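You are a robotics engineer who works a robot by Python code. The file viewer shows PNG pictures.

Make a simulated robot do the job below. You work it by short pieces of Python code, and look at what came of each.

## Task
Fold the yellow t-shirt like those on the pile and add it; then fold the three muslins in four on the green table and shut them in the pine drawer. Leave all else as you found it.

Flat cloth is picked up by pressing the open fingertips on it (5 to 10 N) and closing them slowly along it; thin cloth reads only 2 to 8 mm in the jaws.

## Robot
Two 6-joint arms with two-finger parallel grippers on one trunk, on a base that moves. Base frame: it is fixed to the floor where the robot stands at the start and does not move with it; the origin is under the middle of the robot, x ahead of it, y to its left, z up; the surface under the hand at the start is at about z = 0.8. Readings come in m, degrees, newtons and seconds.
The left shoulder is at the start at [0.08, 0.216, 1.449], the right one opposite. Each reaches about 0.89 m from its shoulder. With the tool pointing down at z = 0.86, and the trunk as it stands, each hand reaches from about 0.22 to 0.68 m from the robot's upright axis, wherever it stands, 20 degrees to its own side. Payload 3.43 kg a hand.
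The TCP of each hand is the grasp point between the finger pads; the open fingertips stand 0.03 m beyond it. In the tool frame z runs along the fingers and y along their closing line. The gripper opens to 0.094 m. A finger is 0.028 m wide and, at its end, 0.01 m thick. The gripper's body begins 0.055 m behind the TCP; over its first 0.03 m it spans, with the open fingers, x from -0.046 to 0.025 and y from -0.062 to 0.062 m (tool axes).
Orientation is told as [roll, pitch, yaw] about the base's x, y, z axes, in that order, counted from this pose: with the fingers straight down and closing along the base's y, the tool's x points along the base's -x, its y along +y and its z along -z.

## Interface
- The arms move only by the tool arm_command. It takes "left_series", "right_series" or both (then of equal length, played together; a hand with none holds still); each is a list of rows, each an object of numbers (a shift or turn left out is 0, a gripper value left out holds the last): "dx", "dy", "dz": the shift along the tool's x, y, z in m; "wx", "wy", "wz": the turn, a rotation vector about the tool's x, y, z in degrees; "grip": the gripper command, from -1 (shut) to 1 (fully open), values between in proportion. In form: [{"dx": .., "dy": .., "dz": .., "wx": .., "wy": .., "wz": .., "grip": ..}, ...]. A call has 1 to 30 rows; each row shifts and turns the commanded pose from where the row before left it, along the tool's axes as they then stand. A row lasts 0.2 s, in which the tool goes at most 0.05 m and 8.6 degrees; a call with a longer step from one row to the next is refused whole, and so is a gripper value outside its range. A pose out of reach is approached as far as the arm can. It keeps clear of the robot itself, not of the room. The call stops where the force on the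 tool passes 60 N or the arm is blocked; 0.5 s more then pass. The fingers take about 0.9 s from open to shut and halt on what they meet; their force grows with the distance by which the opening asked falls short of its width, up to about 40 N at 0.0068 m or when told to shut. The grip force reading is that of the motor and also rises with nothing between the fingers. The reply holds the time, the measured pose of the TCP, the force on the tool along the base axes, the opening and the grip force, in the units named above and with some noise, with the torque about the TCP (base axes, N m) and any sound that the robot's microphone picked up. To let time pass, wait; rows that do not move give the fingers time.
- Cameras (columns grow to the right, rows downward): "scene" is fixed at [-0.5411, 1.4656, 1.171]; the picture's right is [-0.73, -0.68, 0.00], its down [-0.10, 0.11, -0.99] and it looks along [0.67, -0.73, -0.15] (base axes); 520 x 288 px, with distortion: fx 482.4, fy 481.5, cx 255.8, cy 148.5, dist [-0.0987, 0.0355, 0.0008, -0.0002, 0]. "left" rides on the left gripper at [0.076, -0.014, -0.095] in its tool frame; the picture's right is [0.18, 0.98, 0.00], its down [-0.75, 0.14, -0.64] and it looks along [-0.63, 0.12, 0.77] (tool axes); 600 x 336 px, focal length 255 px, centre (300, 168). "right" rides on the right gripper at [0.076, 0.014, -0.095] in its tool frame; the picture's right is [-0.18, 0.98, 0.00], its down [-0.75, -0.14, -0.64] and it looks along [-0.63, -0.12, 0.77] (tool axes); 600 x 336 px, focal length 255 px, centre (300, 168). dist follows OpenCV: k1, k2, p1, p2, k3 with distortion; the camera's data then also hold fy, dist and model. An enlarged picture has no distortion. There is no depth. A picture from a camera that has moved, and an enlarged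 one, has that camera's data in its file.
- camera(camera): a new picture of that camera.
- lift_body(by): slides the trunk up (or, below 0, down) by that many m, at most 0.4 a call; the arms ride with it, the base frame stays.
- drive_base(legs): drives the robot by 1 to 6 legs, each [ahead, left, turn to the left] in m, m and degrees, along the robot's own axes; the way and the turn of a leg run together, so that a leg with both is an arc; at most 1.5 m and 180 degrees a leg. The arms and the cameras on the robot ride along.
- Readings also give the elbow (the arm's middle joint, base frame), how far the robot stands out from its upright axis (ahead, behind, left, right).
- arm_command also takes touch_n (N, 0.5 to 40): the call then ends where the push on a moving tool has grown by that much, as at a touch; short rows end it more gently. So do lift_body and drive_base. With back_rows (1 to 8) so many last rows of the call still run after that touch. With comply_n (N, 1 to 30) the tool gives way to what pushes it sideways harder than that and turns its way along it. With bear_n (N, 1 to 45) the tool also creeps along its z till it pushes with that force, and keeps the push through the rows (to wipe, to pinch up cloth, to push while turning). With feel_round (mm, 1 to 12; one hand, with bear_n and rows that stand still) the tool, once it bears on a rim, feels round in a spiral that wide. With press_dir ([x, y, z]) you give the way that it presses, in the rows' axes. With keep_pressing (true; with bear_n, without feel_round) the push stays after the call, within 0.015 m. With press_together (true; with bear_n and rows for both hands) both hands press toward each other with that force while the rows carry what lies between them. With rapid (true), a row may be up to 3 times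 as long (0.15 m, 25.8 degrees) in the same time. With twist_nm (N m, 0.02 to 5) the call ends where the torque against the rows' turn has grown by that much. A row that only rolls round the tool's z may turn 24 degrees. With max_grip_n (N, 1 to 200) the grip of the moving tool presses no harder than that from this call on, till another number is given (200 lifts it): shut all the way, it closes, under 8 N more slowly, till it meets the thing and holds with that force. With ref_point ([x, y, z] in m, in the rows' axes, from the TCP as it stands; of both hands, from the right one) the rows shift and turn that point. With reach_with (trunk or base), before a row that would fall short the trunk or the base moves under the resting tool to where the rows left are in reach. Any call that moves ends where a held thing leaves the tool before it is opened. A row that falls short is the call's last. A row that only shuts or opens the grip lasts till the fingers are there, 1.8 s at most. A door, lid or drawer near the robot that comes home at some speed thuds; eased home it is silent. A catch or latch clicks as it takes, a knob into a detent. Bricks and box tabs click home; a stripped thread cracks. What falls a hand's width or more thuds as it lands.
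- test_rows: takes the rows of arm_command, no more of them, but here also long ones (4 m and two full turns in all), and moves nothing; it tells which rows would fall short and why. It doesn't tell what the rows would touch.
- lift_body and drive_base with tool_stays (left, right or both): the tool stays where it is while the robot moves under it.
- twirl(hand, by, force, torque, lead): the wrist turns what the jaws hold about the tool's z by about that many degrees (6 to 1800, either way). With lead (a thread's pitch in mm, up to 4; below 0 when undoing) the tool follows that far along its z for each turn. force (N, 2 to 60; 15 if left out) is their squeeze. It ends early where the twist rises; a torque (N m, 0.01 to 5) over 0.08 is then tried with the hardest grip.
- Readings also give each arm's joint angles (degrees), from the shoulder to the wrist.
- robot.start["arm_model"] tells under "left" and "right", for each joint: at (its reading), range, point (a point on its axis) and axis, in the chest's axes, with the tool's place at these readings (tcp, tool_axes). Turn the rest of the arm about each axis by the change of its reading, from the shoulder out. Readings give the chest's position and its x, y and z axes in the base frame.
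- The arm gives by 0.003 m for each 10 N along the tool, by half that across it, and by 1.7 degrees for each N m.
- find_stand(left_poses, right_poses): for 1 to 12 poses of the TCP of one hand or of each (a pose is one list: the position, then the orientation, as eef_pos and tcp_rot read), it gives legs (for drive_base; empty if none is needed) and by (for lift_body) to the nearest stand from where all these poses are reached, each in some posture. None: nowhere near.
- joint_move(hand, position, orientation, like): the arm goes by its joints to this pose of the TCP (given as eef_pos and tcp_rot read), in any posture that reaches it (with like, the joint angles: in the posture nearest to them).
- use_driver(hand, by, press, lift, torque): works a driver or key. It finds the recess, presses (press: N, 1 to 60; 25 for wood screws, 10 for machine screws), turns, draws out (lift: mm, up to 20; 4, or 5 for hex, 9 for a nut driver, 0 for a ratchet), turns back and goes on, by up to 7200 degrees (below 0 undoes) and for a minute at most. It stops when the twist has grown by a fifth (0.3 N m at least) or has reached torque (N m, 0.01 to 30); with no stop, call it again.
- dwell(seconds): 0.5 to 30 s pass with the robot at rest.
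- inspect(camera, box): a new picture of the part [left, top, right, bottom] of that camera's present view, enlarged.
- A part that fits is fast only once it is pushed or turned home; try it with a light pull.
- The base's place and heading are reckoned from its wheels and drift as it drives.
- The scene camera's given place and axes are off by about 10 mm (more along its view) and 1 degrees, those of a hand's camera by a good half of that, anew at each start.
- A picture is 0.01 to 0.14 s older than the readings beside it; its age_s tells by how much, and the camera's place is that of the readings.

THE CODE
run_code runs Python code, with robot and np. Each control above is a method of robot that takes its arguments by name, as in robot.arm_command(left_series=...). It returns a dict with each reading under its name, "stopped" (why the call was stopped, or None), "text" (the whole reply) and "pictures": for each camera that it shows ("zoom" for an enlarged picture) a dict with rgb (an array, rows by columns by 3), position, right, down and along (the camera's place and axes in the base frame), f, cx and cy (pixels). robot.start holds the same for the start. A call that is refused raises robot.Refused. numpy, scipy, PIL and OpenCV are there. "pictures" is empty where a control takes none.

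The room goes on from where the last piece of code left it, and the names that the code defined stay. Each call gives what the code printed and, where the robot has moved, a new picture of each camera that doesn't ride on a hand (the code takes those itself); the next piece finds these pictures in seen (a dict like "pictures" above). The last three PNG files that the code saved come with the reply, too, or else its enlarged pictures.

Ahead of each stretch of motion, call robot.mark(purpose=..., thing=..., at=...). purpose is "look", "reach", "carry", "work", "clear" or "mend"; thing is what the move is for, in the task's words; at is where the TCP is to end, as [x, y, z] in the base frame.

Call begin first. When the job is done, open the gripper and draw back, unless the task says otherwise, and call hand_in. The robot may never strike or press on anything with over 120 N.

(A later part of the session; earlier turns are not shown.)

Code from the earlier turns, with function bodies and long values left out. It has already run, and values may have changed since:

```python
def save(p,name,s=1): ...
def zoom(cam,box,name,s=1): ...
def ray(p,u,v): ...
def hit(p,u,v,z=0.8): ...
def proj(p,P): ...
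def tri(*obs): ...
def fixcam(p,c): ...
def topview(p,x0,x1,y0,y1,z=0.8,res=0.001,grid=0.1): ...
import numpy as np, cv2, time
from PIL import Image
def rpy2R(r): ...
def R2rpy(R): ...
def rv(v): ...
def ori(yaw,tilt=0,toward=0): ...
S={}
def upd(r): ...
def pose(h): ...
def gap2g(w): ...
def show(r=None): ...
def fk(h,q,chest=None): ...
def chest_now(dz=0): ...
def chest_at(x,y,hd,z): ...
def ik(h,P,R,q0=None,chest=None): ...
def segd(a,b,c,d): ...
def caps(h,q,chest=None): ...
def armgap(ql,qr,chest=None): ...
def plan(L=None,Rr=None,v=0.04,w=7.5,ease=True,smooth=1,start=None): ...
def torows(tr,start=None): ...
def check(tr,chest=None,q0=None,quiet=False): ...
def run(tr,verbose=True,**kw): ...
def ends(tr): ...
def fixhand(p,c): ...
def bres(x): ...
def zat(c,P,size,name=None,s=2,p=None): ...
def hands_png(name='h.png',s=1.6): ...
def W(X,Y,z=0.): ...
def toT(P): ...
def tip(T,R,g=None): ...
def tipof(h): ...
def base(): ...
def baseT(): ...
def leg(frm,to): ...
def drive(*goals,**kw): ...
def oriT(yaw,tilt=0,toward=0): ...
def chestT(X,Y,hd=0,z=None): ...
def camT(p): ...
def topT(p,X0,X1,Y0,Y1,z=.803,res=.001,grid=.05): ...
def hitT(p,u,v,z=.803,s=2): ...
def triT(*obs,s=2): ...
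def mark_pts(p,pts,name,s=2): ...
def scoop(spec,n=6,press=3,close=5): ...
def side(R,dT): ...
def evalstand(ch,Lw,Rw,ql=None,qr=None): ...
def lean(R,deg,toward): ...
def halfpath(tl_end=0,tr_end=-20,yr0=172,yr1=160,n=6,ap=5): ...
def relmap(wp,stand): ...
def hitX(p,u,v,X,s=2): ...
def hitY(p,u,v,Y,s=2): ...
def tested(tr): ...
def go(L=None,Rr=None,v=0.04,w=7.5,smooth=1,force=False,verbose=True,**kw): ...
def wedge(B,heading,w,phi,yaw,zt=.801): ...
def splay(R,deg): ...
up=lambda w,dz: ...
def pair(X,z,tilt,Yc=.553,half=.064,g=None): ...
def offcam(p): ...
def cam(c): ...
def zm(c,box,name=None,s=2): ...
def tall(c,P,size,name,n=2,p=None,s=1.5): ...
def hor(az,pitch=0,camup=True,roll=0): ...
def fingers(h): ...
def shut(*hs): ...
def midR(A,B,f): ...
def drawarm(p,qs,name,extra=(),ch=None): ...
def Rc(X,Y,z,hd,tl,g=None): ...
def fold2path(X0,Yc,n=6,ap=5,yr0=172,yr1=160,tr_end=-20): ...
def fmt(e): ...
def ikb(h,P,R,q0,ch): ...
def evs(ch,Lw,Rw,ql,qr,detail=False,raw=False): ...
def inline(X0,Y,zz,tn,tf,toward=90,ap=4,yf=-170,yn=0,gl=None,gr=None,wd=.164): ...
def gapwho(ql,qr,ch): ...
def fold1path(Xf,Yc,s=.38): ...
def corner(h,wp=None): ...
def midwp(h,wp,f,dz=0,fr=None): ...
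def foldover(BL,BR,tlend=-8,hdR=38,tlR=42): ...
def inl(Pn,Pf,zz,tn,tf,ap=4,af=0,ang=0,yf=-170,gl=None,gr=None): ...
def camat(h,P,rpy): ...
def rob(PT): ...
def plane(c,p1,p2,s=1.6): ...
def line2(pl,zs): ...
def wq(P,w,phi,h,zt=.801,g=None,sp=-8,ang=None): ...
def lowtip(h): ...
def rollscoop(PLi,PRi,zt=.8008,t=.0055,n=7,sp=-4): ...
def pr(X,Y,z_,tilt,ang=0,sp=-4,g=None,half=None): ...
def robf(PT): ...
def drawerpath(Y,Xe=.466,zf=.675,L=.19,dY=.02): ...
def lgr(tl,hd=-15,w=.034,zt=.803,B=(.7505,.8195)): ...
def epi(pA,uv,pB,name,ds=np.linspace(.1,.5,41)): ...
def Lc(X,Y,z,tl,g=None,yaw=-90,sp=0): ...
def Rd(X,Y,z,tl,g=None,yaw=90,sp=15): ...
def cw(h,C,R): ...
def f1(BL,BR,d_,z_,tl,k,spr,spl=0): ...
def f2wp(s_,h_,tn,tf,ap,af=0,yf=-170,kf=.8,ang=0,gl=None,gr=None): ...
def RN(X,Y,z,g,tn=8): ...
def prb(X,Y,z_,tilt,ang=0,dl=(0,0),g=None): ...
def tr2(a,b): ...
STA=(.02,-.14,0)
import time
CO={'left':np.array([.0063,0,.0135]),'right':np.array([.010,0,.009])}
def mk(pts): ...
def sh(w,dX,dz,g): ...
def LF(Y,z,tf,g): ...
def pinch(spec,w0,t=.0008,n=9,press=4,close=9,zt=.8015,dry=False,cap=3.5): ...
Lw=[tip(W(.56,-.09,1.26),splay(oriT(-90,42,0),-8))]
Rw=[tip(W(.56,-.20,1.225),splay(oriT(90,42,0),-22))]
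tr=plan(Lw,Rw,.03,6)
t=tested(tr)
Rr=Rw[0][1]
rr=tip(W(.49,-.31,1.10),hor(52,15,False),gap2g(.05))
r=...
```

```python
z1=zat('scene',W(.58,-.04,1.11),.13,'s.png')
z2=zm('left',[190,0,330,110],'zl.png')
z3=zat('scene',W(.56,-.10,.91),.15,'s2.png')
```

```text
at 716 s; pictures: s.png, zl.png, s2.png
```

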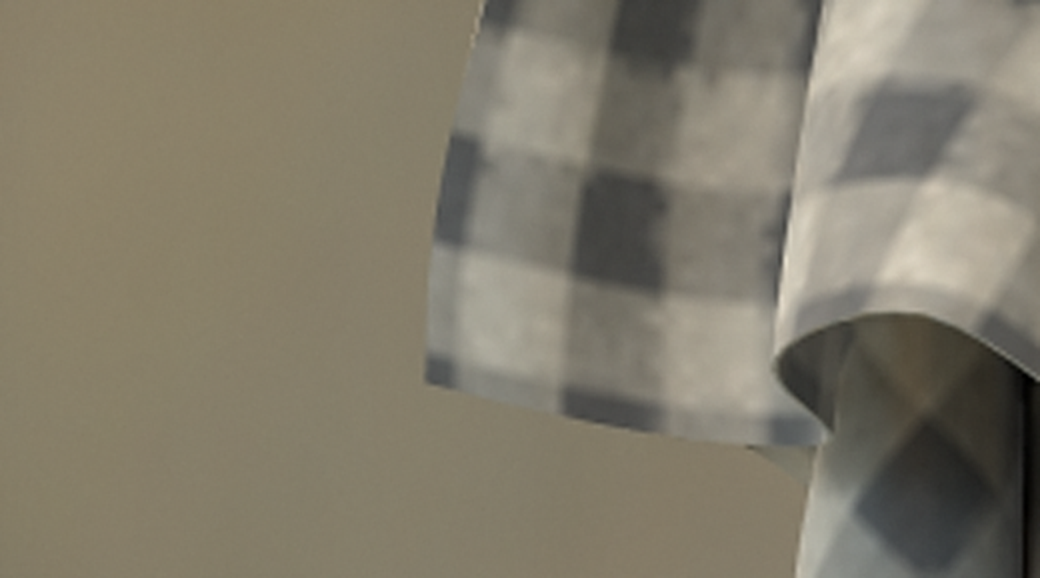

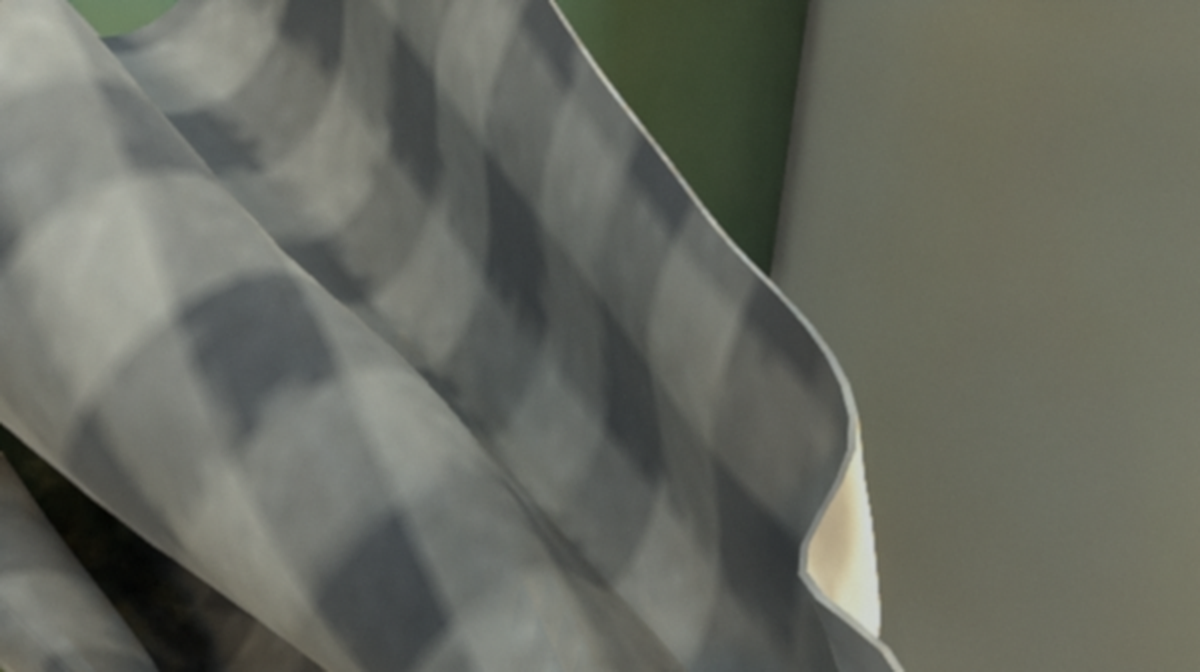

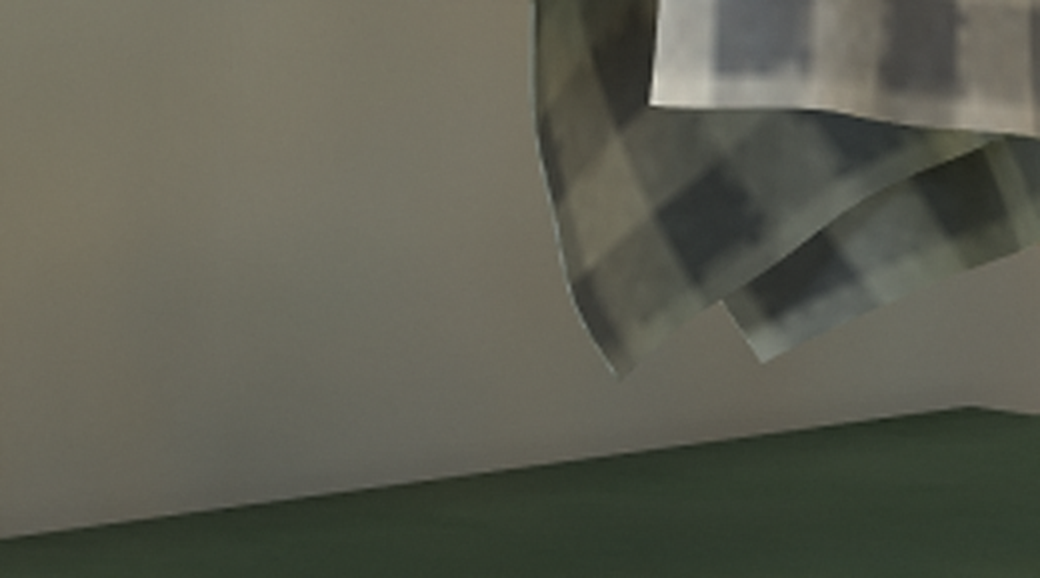

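```python
def Lk(X,Y,z,tl,sp=45,g=None): return tip(W(X,Y,z),splay(oriT(90,tl,0),sp),g)
Lw=[tip(W(.565,-.085,1.26),oriT(-40,44,0)),tip(W(.57,-.08,1.26),oriT(10,46,-15)),tip(W(.575,-.075,1.26),oriT(55,50,-38)),Lk(.58,-.07,1.26,35)]
tr=plan(Lw,None,.03,7); ok,_=check(tr); t=tested(tr); print(t)
if ok and 'short' not in t:
    robot.mark(purpose='mend',thing='grey muslin, turn its free corners to the right hand',at=[float(x) for x in Lw[-1][0]])
    r=run(tr,False); show(r)
    time.sleep(3)
    zs=tall('scene',W(.58,-.1,1.06),.5,'s.png')
    hands_png()
```

```text
left rows 29 bad [] err [0. 0.] qmin [ -27.   16.    0.  122.  -19. -109.  -69.] qmax [   3.   20.    0.  134.   49. -102.  100.] step 7.0 lowest link 1.108
arm gap 0.243 at 5
every row is in reach
left [ 0.5541 -0.1342  1.2769] [-44.9, 35.4, 51.1] F [-0.1, -3.4, 0.8] gap 0.0023 40.1 q [3.5, 19.5, 0.0, 121.5, 48.9, -102.9, 99.7]
right [ 0.4159 -0.4007  1.1078] [-0.5, -75.2, 43.9] F [0.3, 3.3, -1.0] gap 0.0499 0.1 q [28.0, -12.0, 0.0, 112.4, 73.6, -83.1, -77.4]
t 722.2 base [-0.0002, -0.1445, -8.5] chest [-0.0001, -0.1451, 1.5011] out [0.57, 0.4, 0.38, 0.41]
  > left joints allow a turn about the tool's z of: [270.0, -70.0]
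  > stops so far: 1
at 727 s; pictures: scene, s.png, h.png
```

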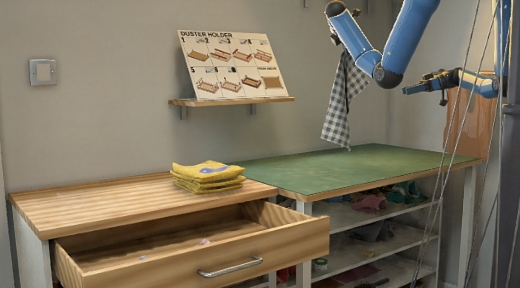

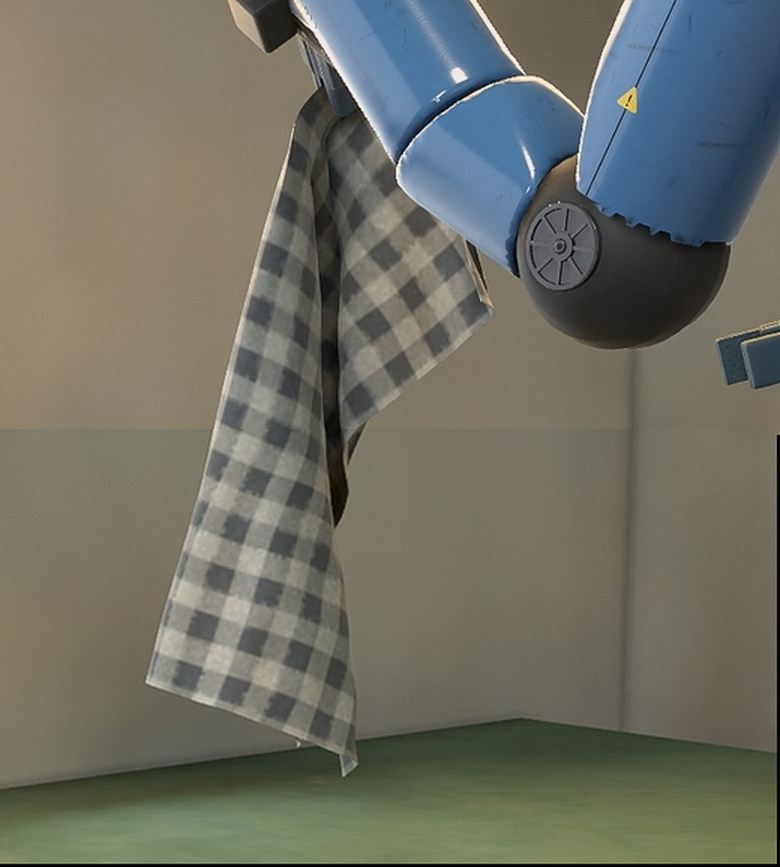

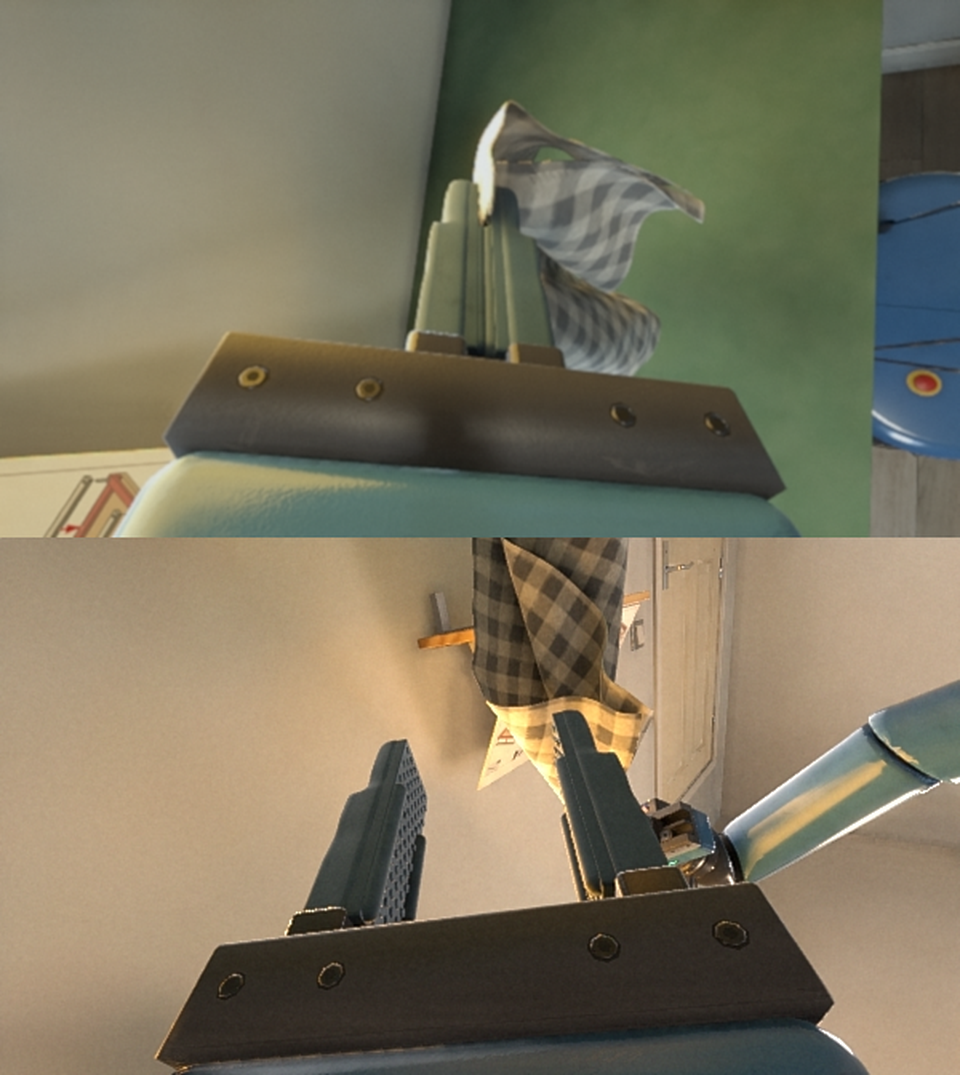

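```python
time.sleep(1.5)
z1=zat('scene',W(.52,-.12,1.14),.11,'s.png')
z2=zm('left',[320,70,460,160],'zl.png')
z3=zm('right',[295,65,425,145],'zr.png')
```

```text
at 727 s; pictures: s.png, zl.png, zr.png
```

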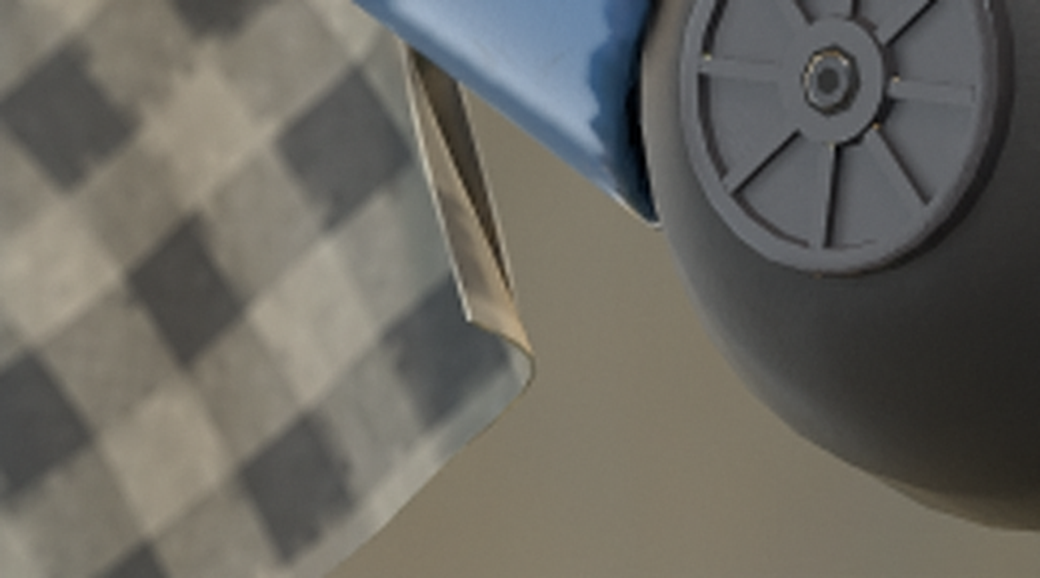

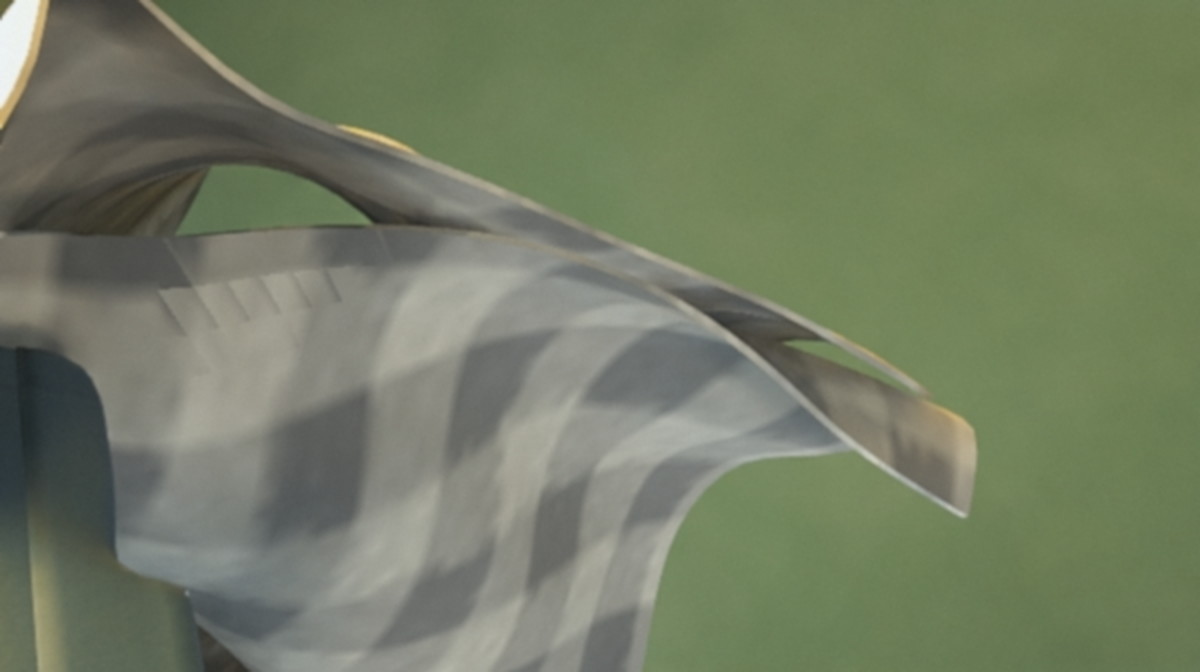

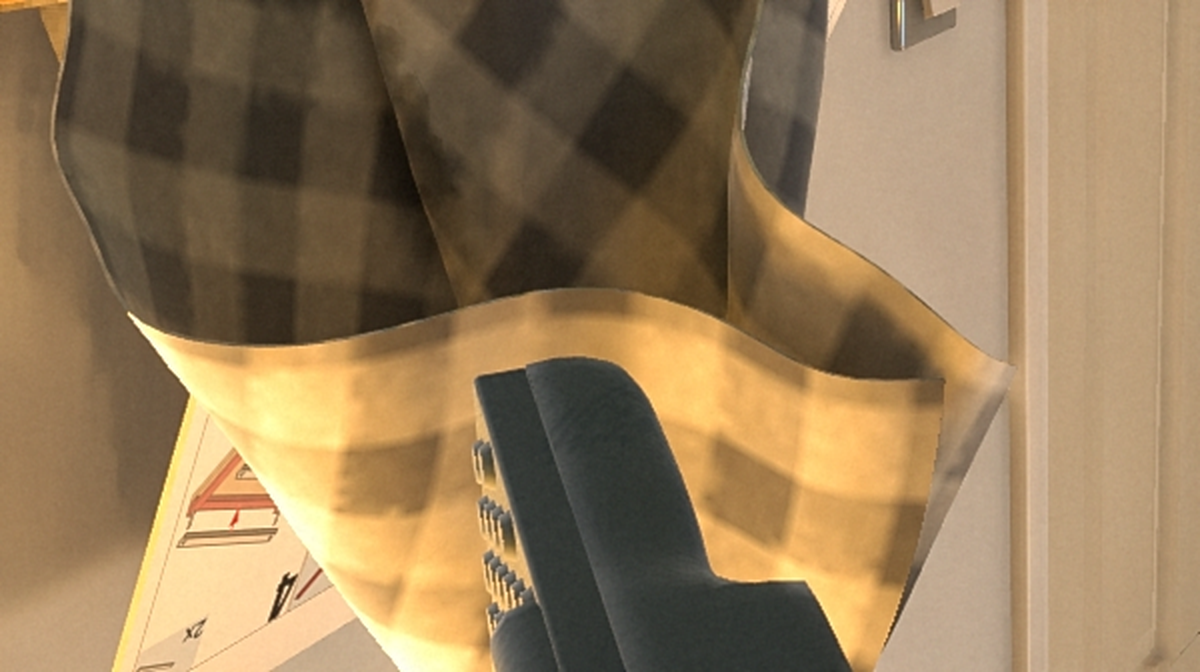

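```python
print('A',triT((z1,468,320),(z2,965,517)))
print('A curl',triT((z1,535,368),(z2,975,432),(z3,1015,368)))
print('B',triT((z2,928,395),(z3,943,380)))
print('A hem',triT((z1,330,572),(z2,735,465)), triT((z2,735,465),(z3,805,218)))
print('B hem',[triT((z2,780,340),(z3,u,v)) for u,v in [(700,315),(620,292),(770,355)]])
print('B pleat',triT((z2,375,135),(z3,130,315)))
```

```text
A (array([ 0.5085, -0.0975,  1.14  ]), array([0.0038, 0.0038]))
A curl (array([ 0.5052, -0.1078,  1.1357]), array([0.0051, 0.0037, 0.0038]))
B (array([ 0.5098, -0.1156,  1.1369]), array([0.0009, 0.0009]))
A hem (array([ 0.5395, -0.1114,  1.1067]), array([0.0063, 0.0063])) (array([ 0.532 , -0.1123,  1.1148]), array([0.0024, 0.0024]))
B hem [(array([ 0.5326, -0.1312,  1.1215]), array([0.004, 0.004])), (array([ 0.5369, -0.1363,  1.115 ]), array([0.0086, 0.0086])), (array([ 0.5287, -0.1262,  1.13  ]), array([0.0004, 0.0004]))]
B pleat (array([ 0.5969, -0.1756,  1.1062]), array([0.0062, 0.0062]))
at 727 s; pictures: none, as the robot has not moved
```

```python
P_,R_=pose('left'); Tl=tipof('left'); qa=55
def turn(a): return tip(Tl,rv([0,0,a])@R_)
rot=lambda P,a=qa: toT(Tl+rv([0,0,a])@(W(*P)-Tl))
A_=rot((.507,-.099,1.14));B_=rot((.510,-.116,1.137)); print(A_,B_)
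Rq=hor(34,22,False); Cm=W(*(A_+B_)/2)
wg=tip(Cm+Rq[:,2]*.025-Rq[:,0]*.009,Rq,gap2g(.06)); wa=(wg[0]-Rq[:,2]*.075,Rq,gap2g(.06))
tr=plan([turn(qa/2),turn(qa)],[(pose('right')[0]*.5+wa[0]*.5,midR(pose('right')[1],Rq,.5),gap2g(.06)),wa],.03,5.5); ok,_=check(tr); t=tested(tr); print(t)
print(evs(chestT(*baseT()),[turn(qa)],[wg],tr and np.array(S['left_joint angles'])+[-20,0,0,0,-40,0,50],np.array(S['right_joint angles']),detail=True))
```

```text
[ 0.5618 -0.1466  1.14  ] [ 0.5775 -0.1539  1.137 ]
left rows 11 bad [] err [0. 0.] qmin [ -24.   10.    0.  125.  -15. -101.  104.] qmax [  2.  18.   0. 136.  44. -92. 145.] step 7.0 lowest link 1.096
right rows 11 bad [] err [0. 0.] qmin [-14. -16.   0. 115.  23. -79. -74.] qmax [ 24. -12.   0. 130.  71. -53. -22.] step 7.0 lowest link 1.084
arm gap 0.073 at 10
every row is in reach
[[  0.     0.     0.06 -24.    11.   135.   -15.   -93.   145.   -18.    -3.   116.    20.   -47.   -20.  ]]
e[0. 0.] gap0.060@0 elb[135. 116.] wr[-93. -47.] roll[145.  20.]
at 727 s; pictures: scene
```

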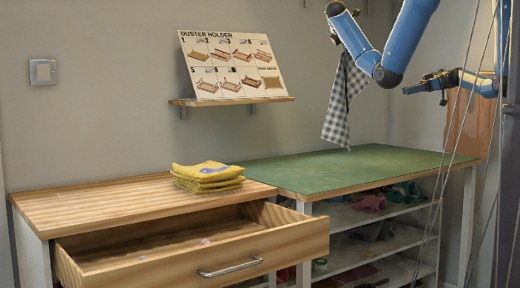

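```python
wa=(wg[0]-Rq[:,2]*.095,Rq,gap2g(.06))
robot.mark(purpose='mend',thing='free corners of the grey muslin',at=[float(x) for x in wg[0]])
r=go([turn(qa/2),turn(qa)],[(pose('right')[0]*.6+wa[0]*.4,midR(pose('right')[1],Rq,.5),gap2g(.06)),wa],v=.03,w=5.5)
time.sleep(3)
z3=zat('right',Cm,.14); mark_pts(z3,[W(*A_),W(*B_)],'zr.png')
z2=zat('left',Cm,.14); mark_pts(z2,[W(*A_),W(*B_)],'zl.png')
z1=zat('scene',Cm,.16,'s.png')
```

```text
left rows 11 bad [] err [0. 0.] qmin [ -24.   10.    0.  125.  -15. -101.  104.] qmax [  2.  18.   0. 136.  44. -92. 145.] step 7.0 lowest link 1.096
right rows 11 bad [] err [0. 0.] qmin [-12. -17.   0. 115.  25. -80. -75.] qmax [ 25. -13.   0. 133.  72. -55. -23.] step 8.0 lowest link 1.085
arm gap 0.082 at 10
left [ 0.5388 -0.1516  1.2779] [-44.7, 35.5, 106.3] F [-0.3, -2.3, -1.4] gap 0.0023 40.1 q [-23.6, 11.3, 0.0, 135.1, -14.7, -93.0, 145.3]
right [ 0.4612 -0.2722  1.1848] [-0.6, -68.0, 25.6] F [-0.4, 1.7, -1.7] gap 0.0608 0.1 q [-12.8, -14.2, 0.0, 133.1, 23.7, -54.7, -22.6]
t 729.1 base [-0.0002, -0.1445, -8.5] chest [-0.0001, -0.1453, 1.5011] out [0.57, 0.4, 0.38, 0.32]
  > left joints allow a turn about the tool's z of: [310.0, -20.0]
  > right joints allow a turn about the tool's z of: [190.0, -150.0]
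  > stops so far: 1
wall 10.3
at 730 s; pictures: scene, zr.png, zl.png, s.png
```

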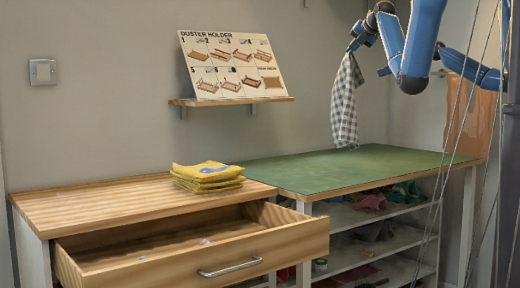

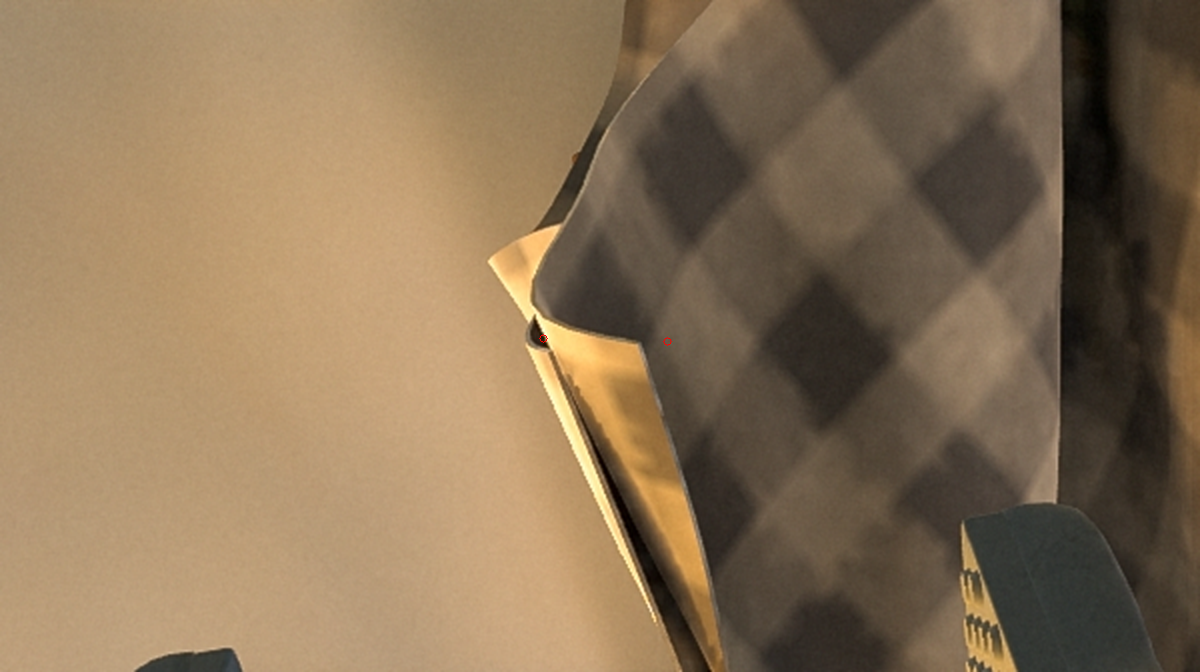

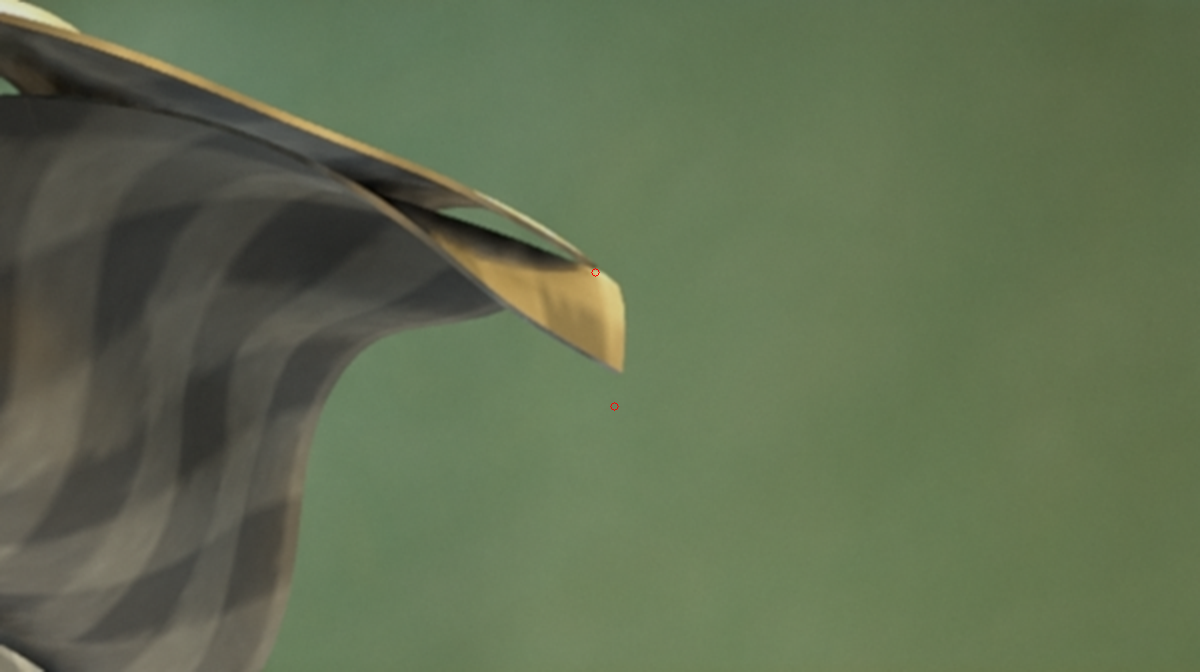

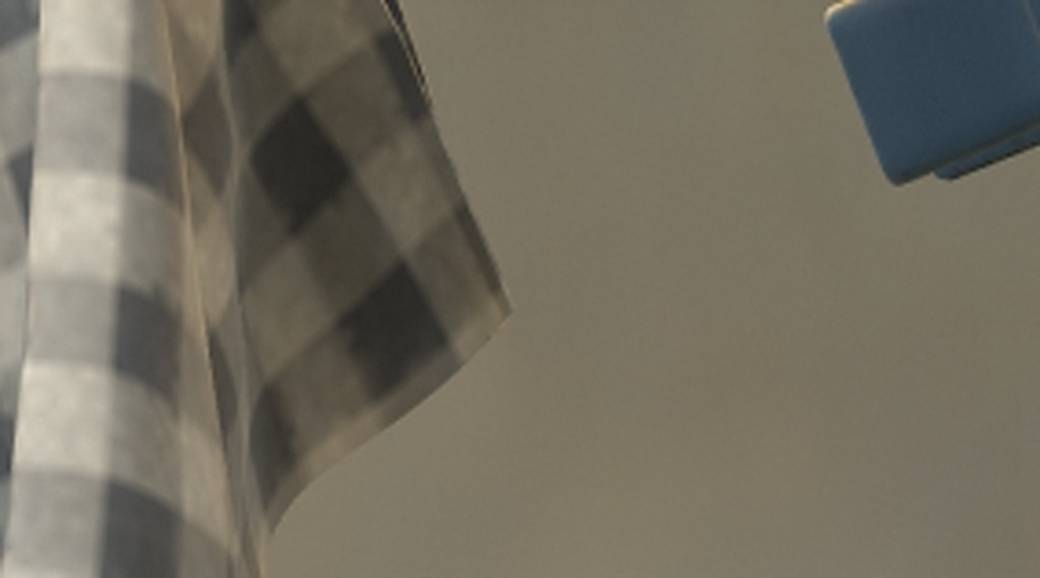

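```python
A_,e=triT((z3,641,345),(z2,622,372),(z1,512,310)); print(A_,e)
Ac,e=triT((z3,533,295),(z2,620,292)); print(Ac,e)
B_,e=triT((z3,550,349),(z2,597,268)); print(B_,e)
Cm=W(*(A_+B_)/2); Rq=hor(36,28,False)
wg=tip(Cm+Rq[:,2]*.027-Rq[:,0]*.008,Rq,gap2g(.05))
print([(Rq.T@(W(*P)-wg[0])).round(3) for P in(A_,Ac,B_)])
r=go(None,[(wg[0]-Rq[:,2]*.045,Rq,gap2g(.05)),wg],v=.02)
z3=zat('right',tipof('right'),.09,'zr.png'); z1=zat('scene',Cm,.12,'s.png')
```

```text
[ 0.5667 -0.1476  1.1394] [0.0006 0.0025 0.0024]
[ 0.5752 -0.1555  1.1322] [0. 0.]
[ 0.5773 -0.1537  1.1384] [0.0004 0.0004]
[array([0.009, 0.006, 0.001]), array([ 0.014, -0.006,  0.006]), array([ 0.007, -0.006,  0.005])]
right rows 6 bad [] err [0. 0.] qmin [-17. -11.   0. 116.  20. -60. -22.] qmax [-14.   0.   0. 130.  22. -57. -20.] step 4.0 lowest link 1.082
arm gap 0.055 at 3
left [ 0.5387 -0.1514  1.2781] [-44.7, 35.5, 106.2] F [-1.4, -2.8, -1.8] gap 0.0023 39.9 q [-23.5, 11.3, 0.0, 135.1, -14.6, -93.0, 145.2]
right [ 0.5426 -0.2351  1.1468] [0.3, -61.9, 27.0] F [-1.5, 2.3, -0.5] gap 0.0499 0.2 q [-17.4, 0.1, 0.0, 115.7, 19.6, -56.7, -19.9]
t 731.7 base [-0.0002, -0.1445, -8.5] chest [-0.0005, -0.1453, 1.5011] out [0.6, 0.4, 0.38, 0.32]
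  > right joints allow a turn about the tool's z of: [190.0, -150.0]
  > stops so far: 1
wall 4.9
at 733 s; pictures: scene, zr.png, s.png
```

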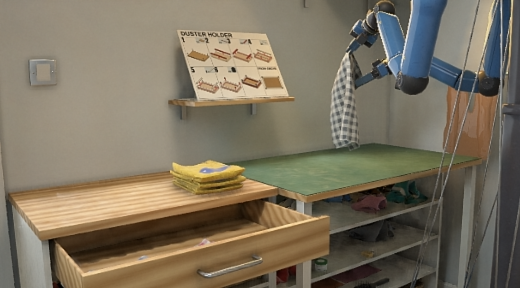

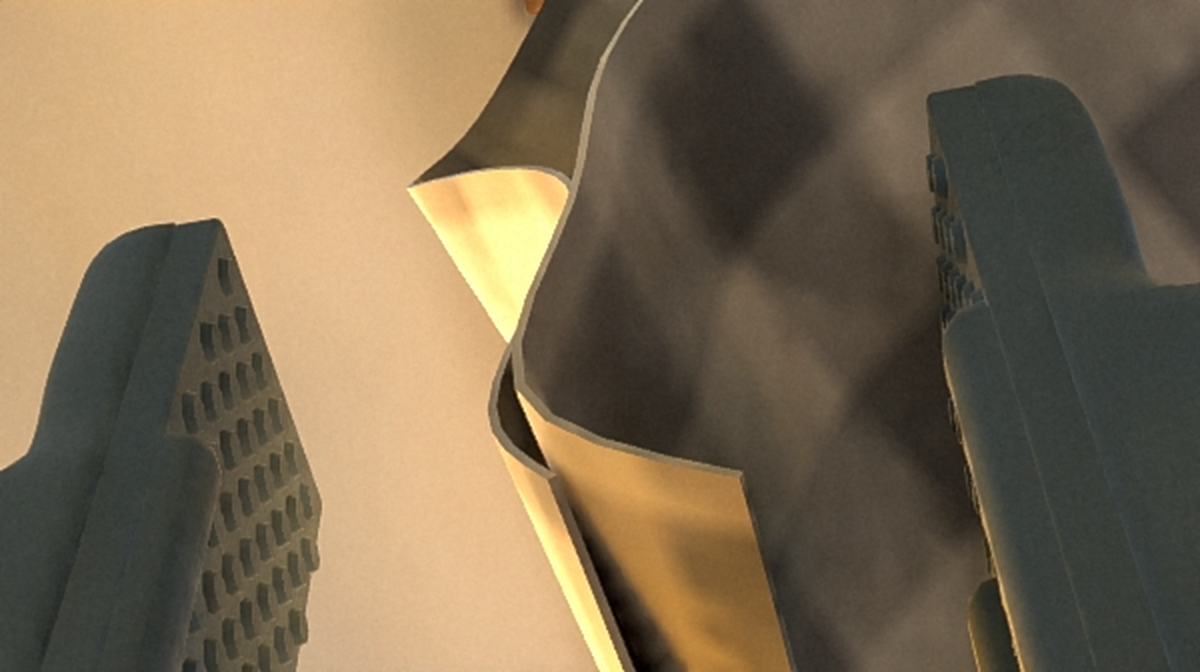

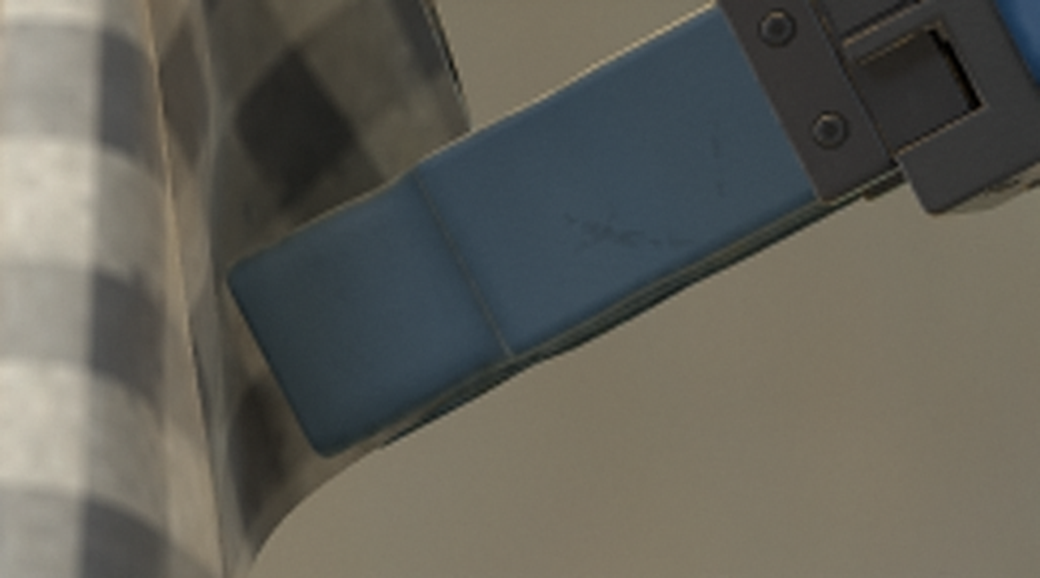

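```python
r=shut('right')
CO['right']=np.array([.008,0,.002])
YL=-.075;YR=-.233
La=pose('left')[1];Ra=pose('right')[1]
Lf=Lk(.68,YL,1.208,36); Rf=Rd(.68,YR,1.235,36,sp=0)
Lw=[tip(W(.62,-.07,1.238),midR(La,Lf[1],.55)),Lf]; Rw=[cw('right',(.615,-.198,1.18),midR(Ra,Rf[1],.5)),Rf]
tr=plan(Lw,Rw,.02,6); ok,_=check(tr); t=tested(tr); print(t)
print(np.round([np.linalg.norm(a[0]+.03*a[1][:,2]-corner('right',b)) for a,b in zip(tr['left'],tr['right'])],3))
z3=zat('right',tipof('right'),.09,'zr.png')
```

```text
left [ 0.5389 -0.1514  1.278 ] [-44.7, 35.5, 106.2] F [-1.4, -2.8, -1.9] gap 0.0023 40.1 q [-23.5, 11.3, 0.0, 135.1, -14.6, -93.0, 145.2]
right [ 0.5431 -0.2353  1.1469] [0.4, -61.9, 27.0] F [-1.3, 2.4, -0.6] gap 0.0062 39.4 q [-17.3, 0.1, 0.0, 115.7, 19.7, -56.8, -19.9]
t 733.9 base [-0.0002, -0.1445, -8.5] chest [-0.0002, -0.1453, 1.5011] out [0.58, 0.4, 0.38, 0.32]
  > right joints allow a turn about the tool's z of: [190.0, -150.0]
  > stops so far: 1
left rows 14 bad [] err [0. 0.] qmin [-20.  11.   0.  97.  -8. -91.  87.] qmax [  2.  27.   0. 134.  46. -88. 141.] step 6.0 lowest link 1.098
right rows 14 bad [] err [0. 0.] qmin [-16.   2.   0. 102. -10. -98. -78.] qmax [-15.  31.   0. 116.  19. -62. -24.] step 5.0 lowest link 1.086
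arm gap 0.06 at 0
every row is in reach
[0.143 0.14  0.139 0.138 0.138 0.139 0.14  0.14  0.142 0.145 0.149 0.154 0.159 0.16 ]
at 735 s; pictures: scene, zr.png
```

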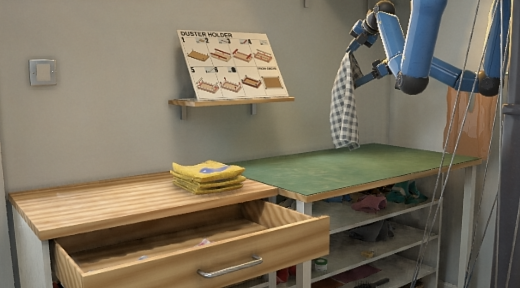

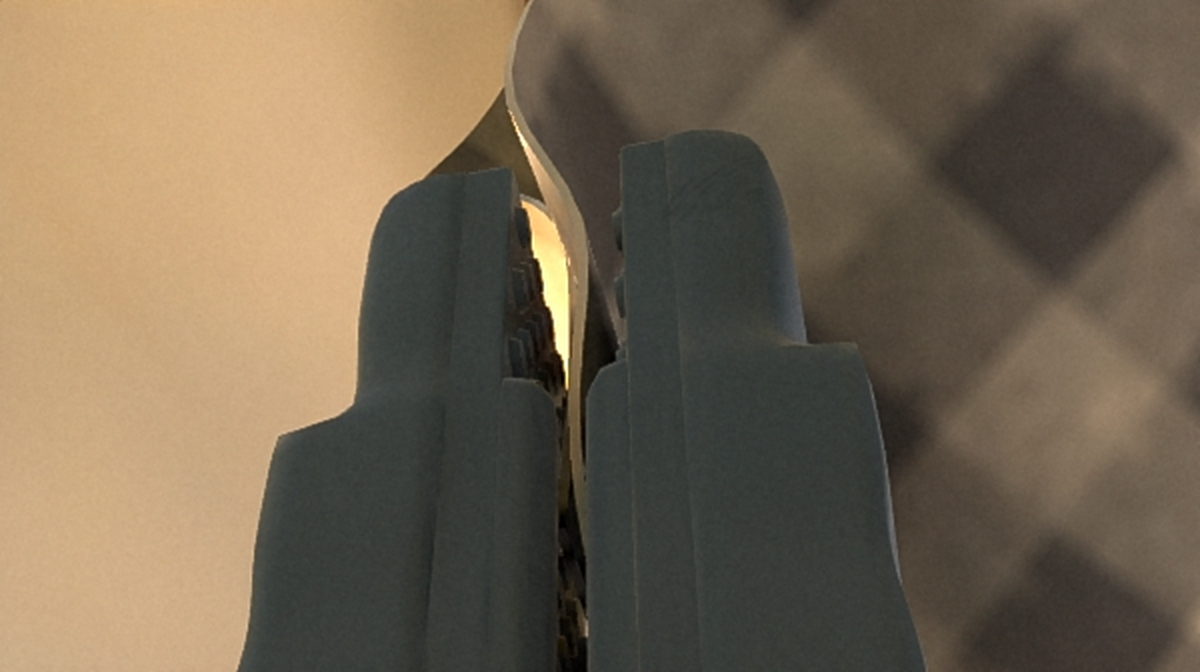

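```python
robot.mark(purpose='mend',thing='grey muslin, spread its short edge',at=[float(x) for x in Rf[0]])
r=go(Lw,Rw,v=.02,w=6,verbose=False); show(r)
time.sleep(3)
gs=tall('scene',W(.68,-.14,1.04),.5,'s.png',n=2,s=1.5)
hands_png()
```

```text
left [ 0.652  -0.153   1.2254] [-46.1, 34.6, 50.9] F [-1.7, -4.4, 0.7] gap 0.0023 40.1 q [2.2, 26.9, 0.0, 97.3, 46.1, -89.7, 87.2]
right [ 0.637  -0.3242  1.236 ] [-36.2, 0.3, 81.3] F [0.2, 2.8, -2.3] gap 0.0062 40.0 q [-16.4, 31.1, 0.0, 102.3, -10.0, -98.3, -78.1]
t 739.1 base [-0.0002, -0.1445, -8.5] chest [-0.0002, -0.1453, 1.5011] out [0.69, 0.4, 0.38, 0.32]
  > left joints allow a turn about the tool's z of: [260.0, -80.0]
  > right joints allow a turn about the tool's z of: [250.0, -90.0]
  > stops so far: 1
at 740 s; pictures: scene, s.png, h.png
```

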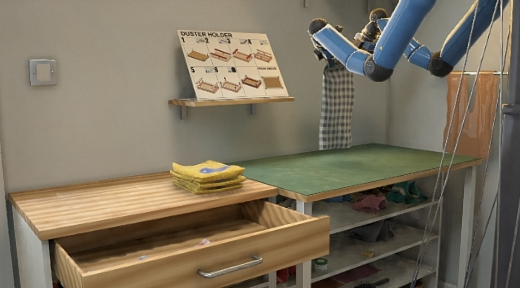

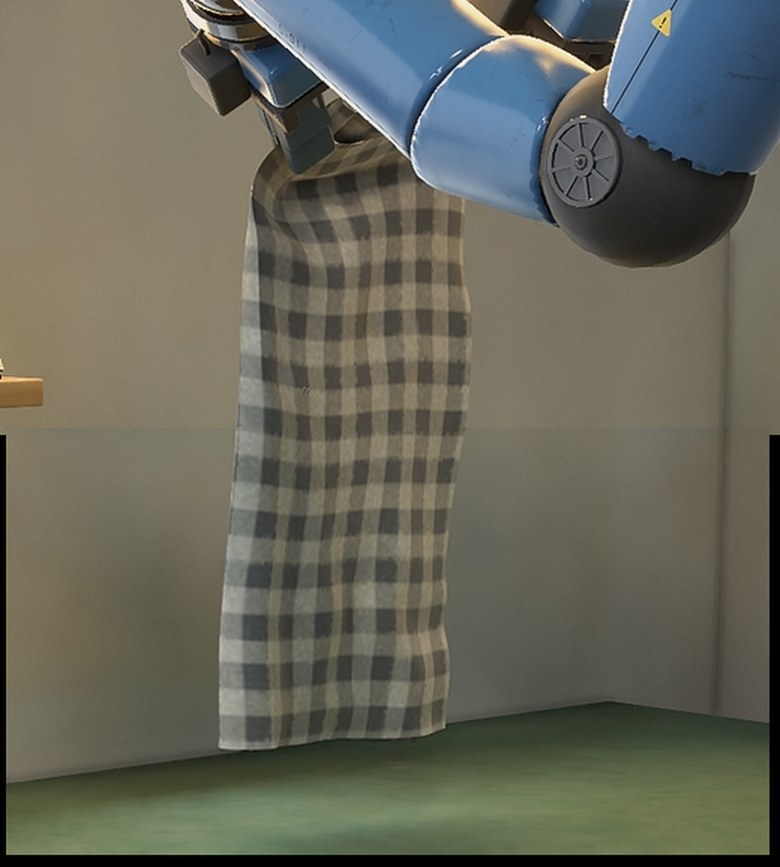

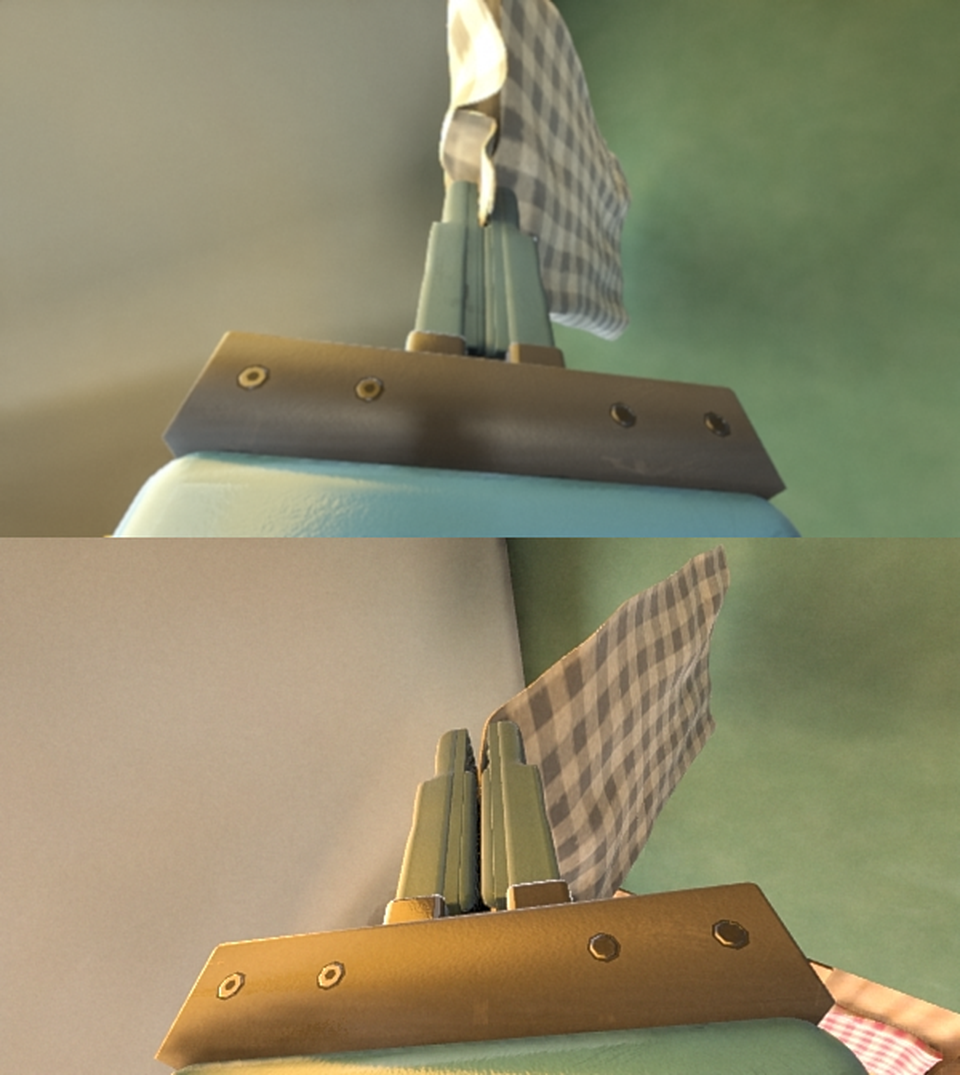

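```python
pl=cam('left');pr_=cam('right')
print(tr2((gs,220/1.5,748/1.5),(pr_,716/1.6,(724-537.6)/1.6)),tr2((gs,443/1.5,728/1.5),(pr_,724/1.6,(546-537.6)/1.6)))
def mk2(pts):
    L=[];Rr_=[]
    for X,z_,a_,sp_ in pts:
        d=.027*np.array([np.sin(np.radians(a_)),-np.cos(np.radians(a_))])
        L.append(Lk(X+d[0]*.6,YL,z_+d[1],a_,sp_)); Rr_.append(Rd(X,YR,z_,a_,sp=0))
    return L,Rr_
dwn=[(.675,1.205,36,45),(.625,1.175,33,45),(.54,1.15,32,45),(.45,1.124,31,45),(.385,1.07,28,45),(.345,1.02,23,45),(.315,.965,15,45)]
Lw,Rw=mk2(dwn)
tr=plan(Lw,Rw,.03,6.5); ok,_=check(tr); t=tested(tr); print(t)
z4=zat('scene',W(.69,-.14,.87),.12,'s.png')
```

```text
(array([ 0.69 , -0.031,  0.852]), array([0.016, 0.016])) (array([ 0.7  , -0.215,  0.851]), array([0.0015, 0.0015]))
left rows 18 bad [] err [0. 0.] qmin [  2. -28.   0.  96.  46. -90.  71.] qmax [  6.  25.   0. 127.  48. -81.  87.] step 5.0 lowest link 0.993
right rows 18 bad [] err [0. 0.] qmin [ -40.  -24.    0.  103.  -16. -100.  -77.] qmax [-17.  28.   0. 134. -10. -87. -50.] step 4.0 lowest link 1.031
arm gap 0.118 at 0
every row is in reach
at 740 s; pictures: scene, s.png
```

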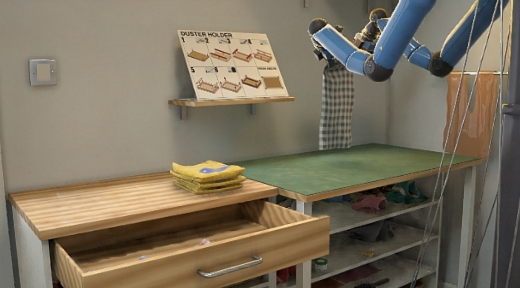

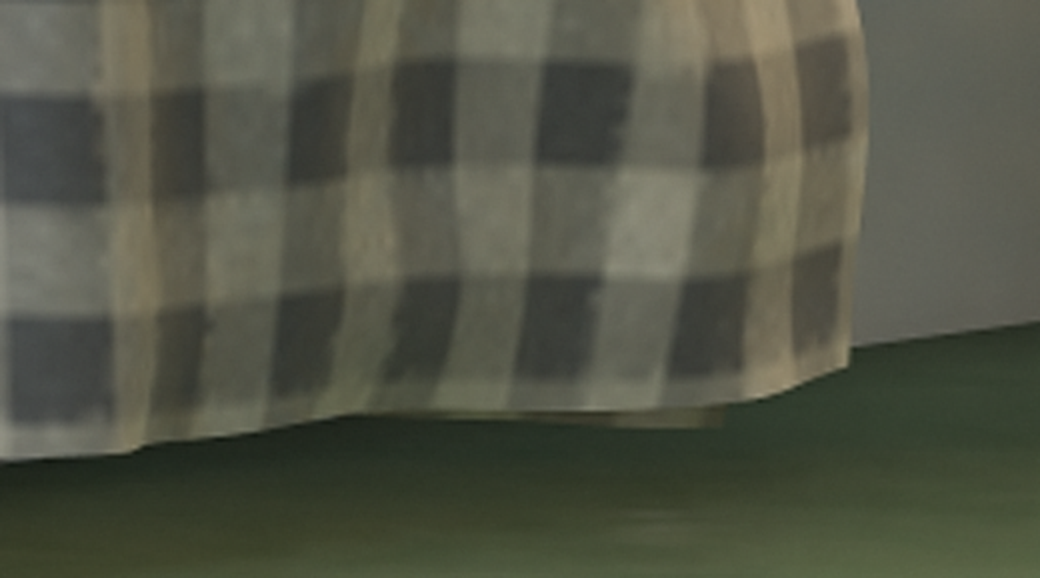

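```python
Lw=[up(w,-.005) for w in Lw]
robot.mark(purpose='mend',thing='grey muslin, lay it on the green table',at=[float(x) for x in Lw[-1][0]])
r=go(Lw,Rw,v=.03,w=6.5,verbose=False); show(r)
pl=cam('left');pr_=cam('right')
a=topT(pl,.36,.68,-.28,.04,z=.804,res=.0005,grid=.02); b=topT(pr_,.36,.68,-.28,.04,z=.804,res=.0005,grid=.02)
Image.fromarray(np.hstack([a,b])).save('t.png')
gs=zat('scene',W(.50,-.12,.85),.24,'s.png')
hands_png()
```

```text
left [ 0.3002 -0.1012  0.9561] [-20.7, 42.9, 66.9] F [-1.4, -4.7, 2.9] gap 0.0023 39.7 q [5.7, -28.1, 0.0, 112.6, 47.0, -79.8, 71.1]
right [ 0.2768 -0.2696  0.9686] [-14.9, 0.0, 81.3] F [-0.8, 1.8, -1.6] gap 0.0059 40.3 q [-40.0, -23.5, 0.0, 122.4, -9.6, -87.5, -50.4]
t 745.1 base [-0.0002, -0.1445, -8.5] chest [-0.0005, -0.1453, 1.5011] out [0.33, 0.4, 0.38, 0.36]
  > left joints allow a turn about the tool's z of: [240.0, -100.0]
  > right joints allow a turn about the tool's z of: [220.0, -120.0]
  > stops so far: 1
at 745 s; pictures: scene, t.png, s.png, h.png
```

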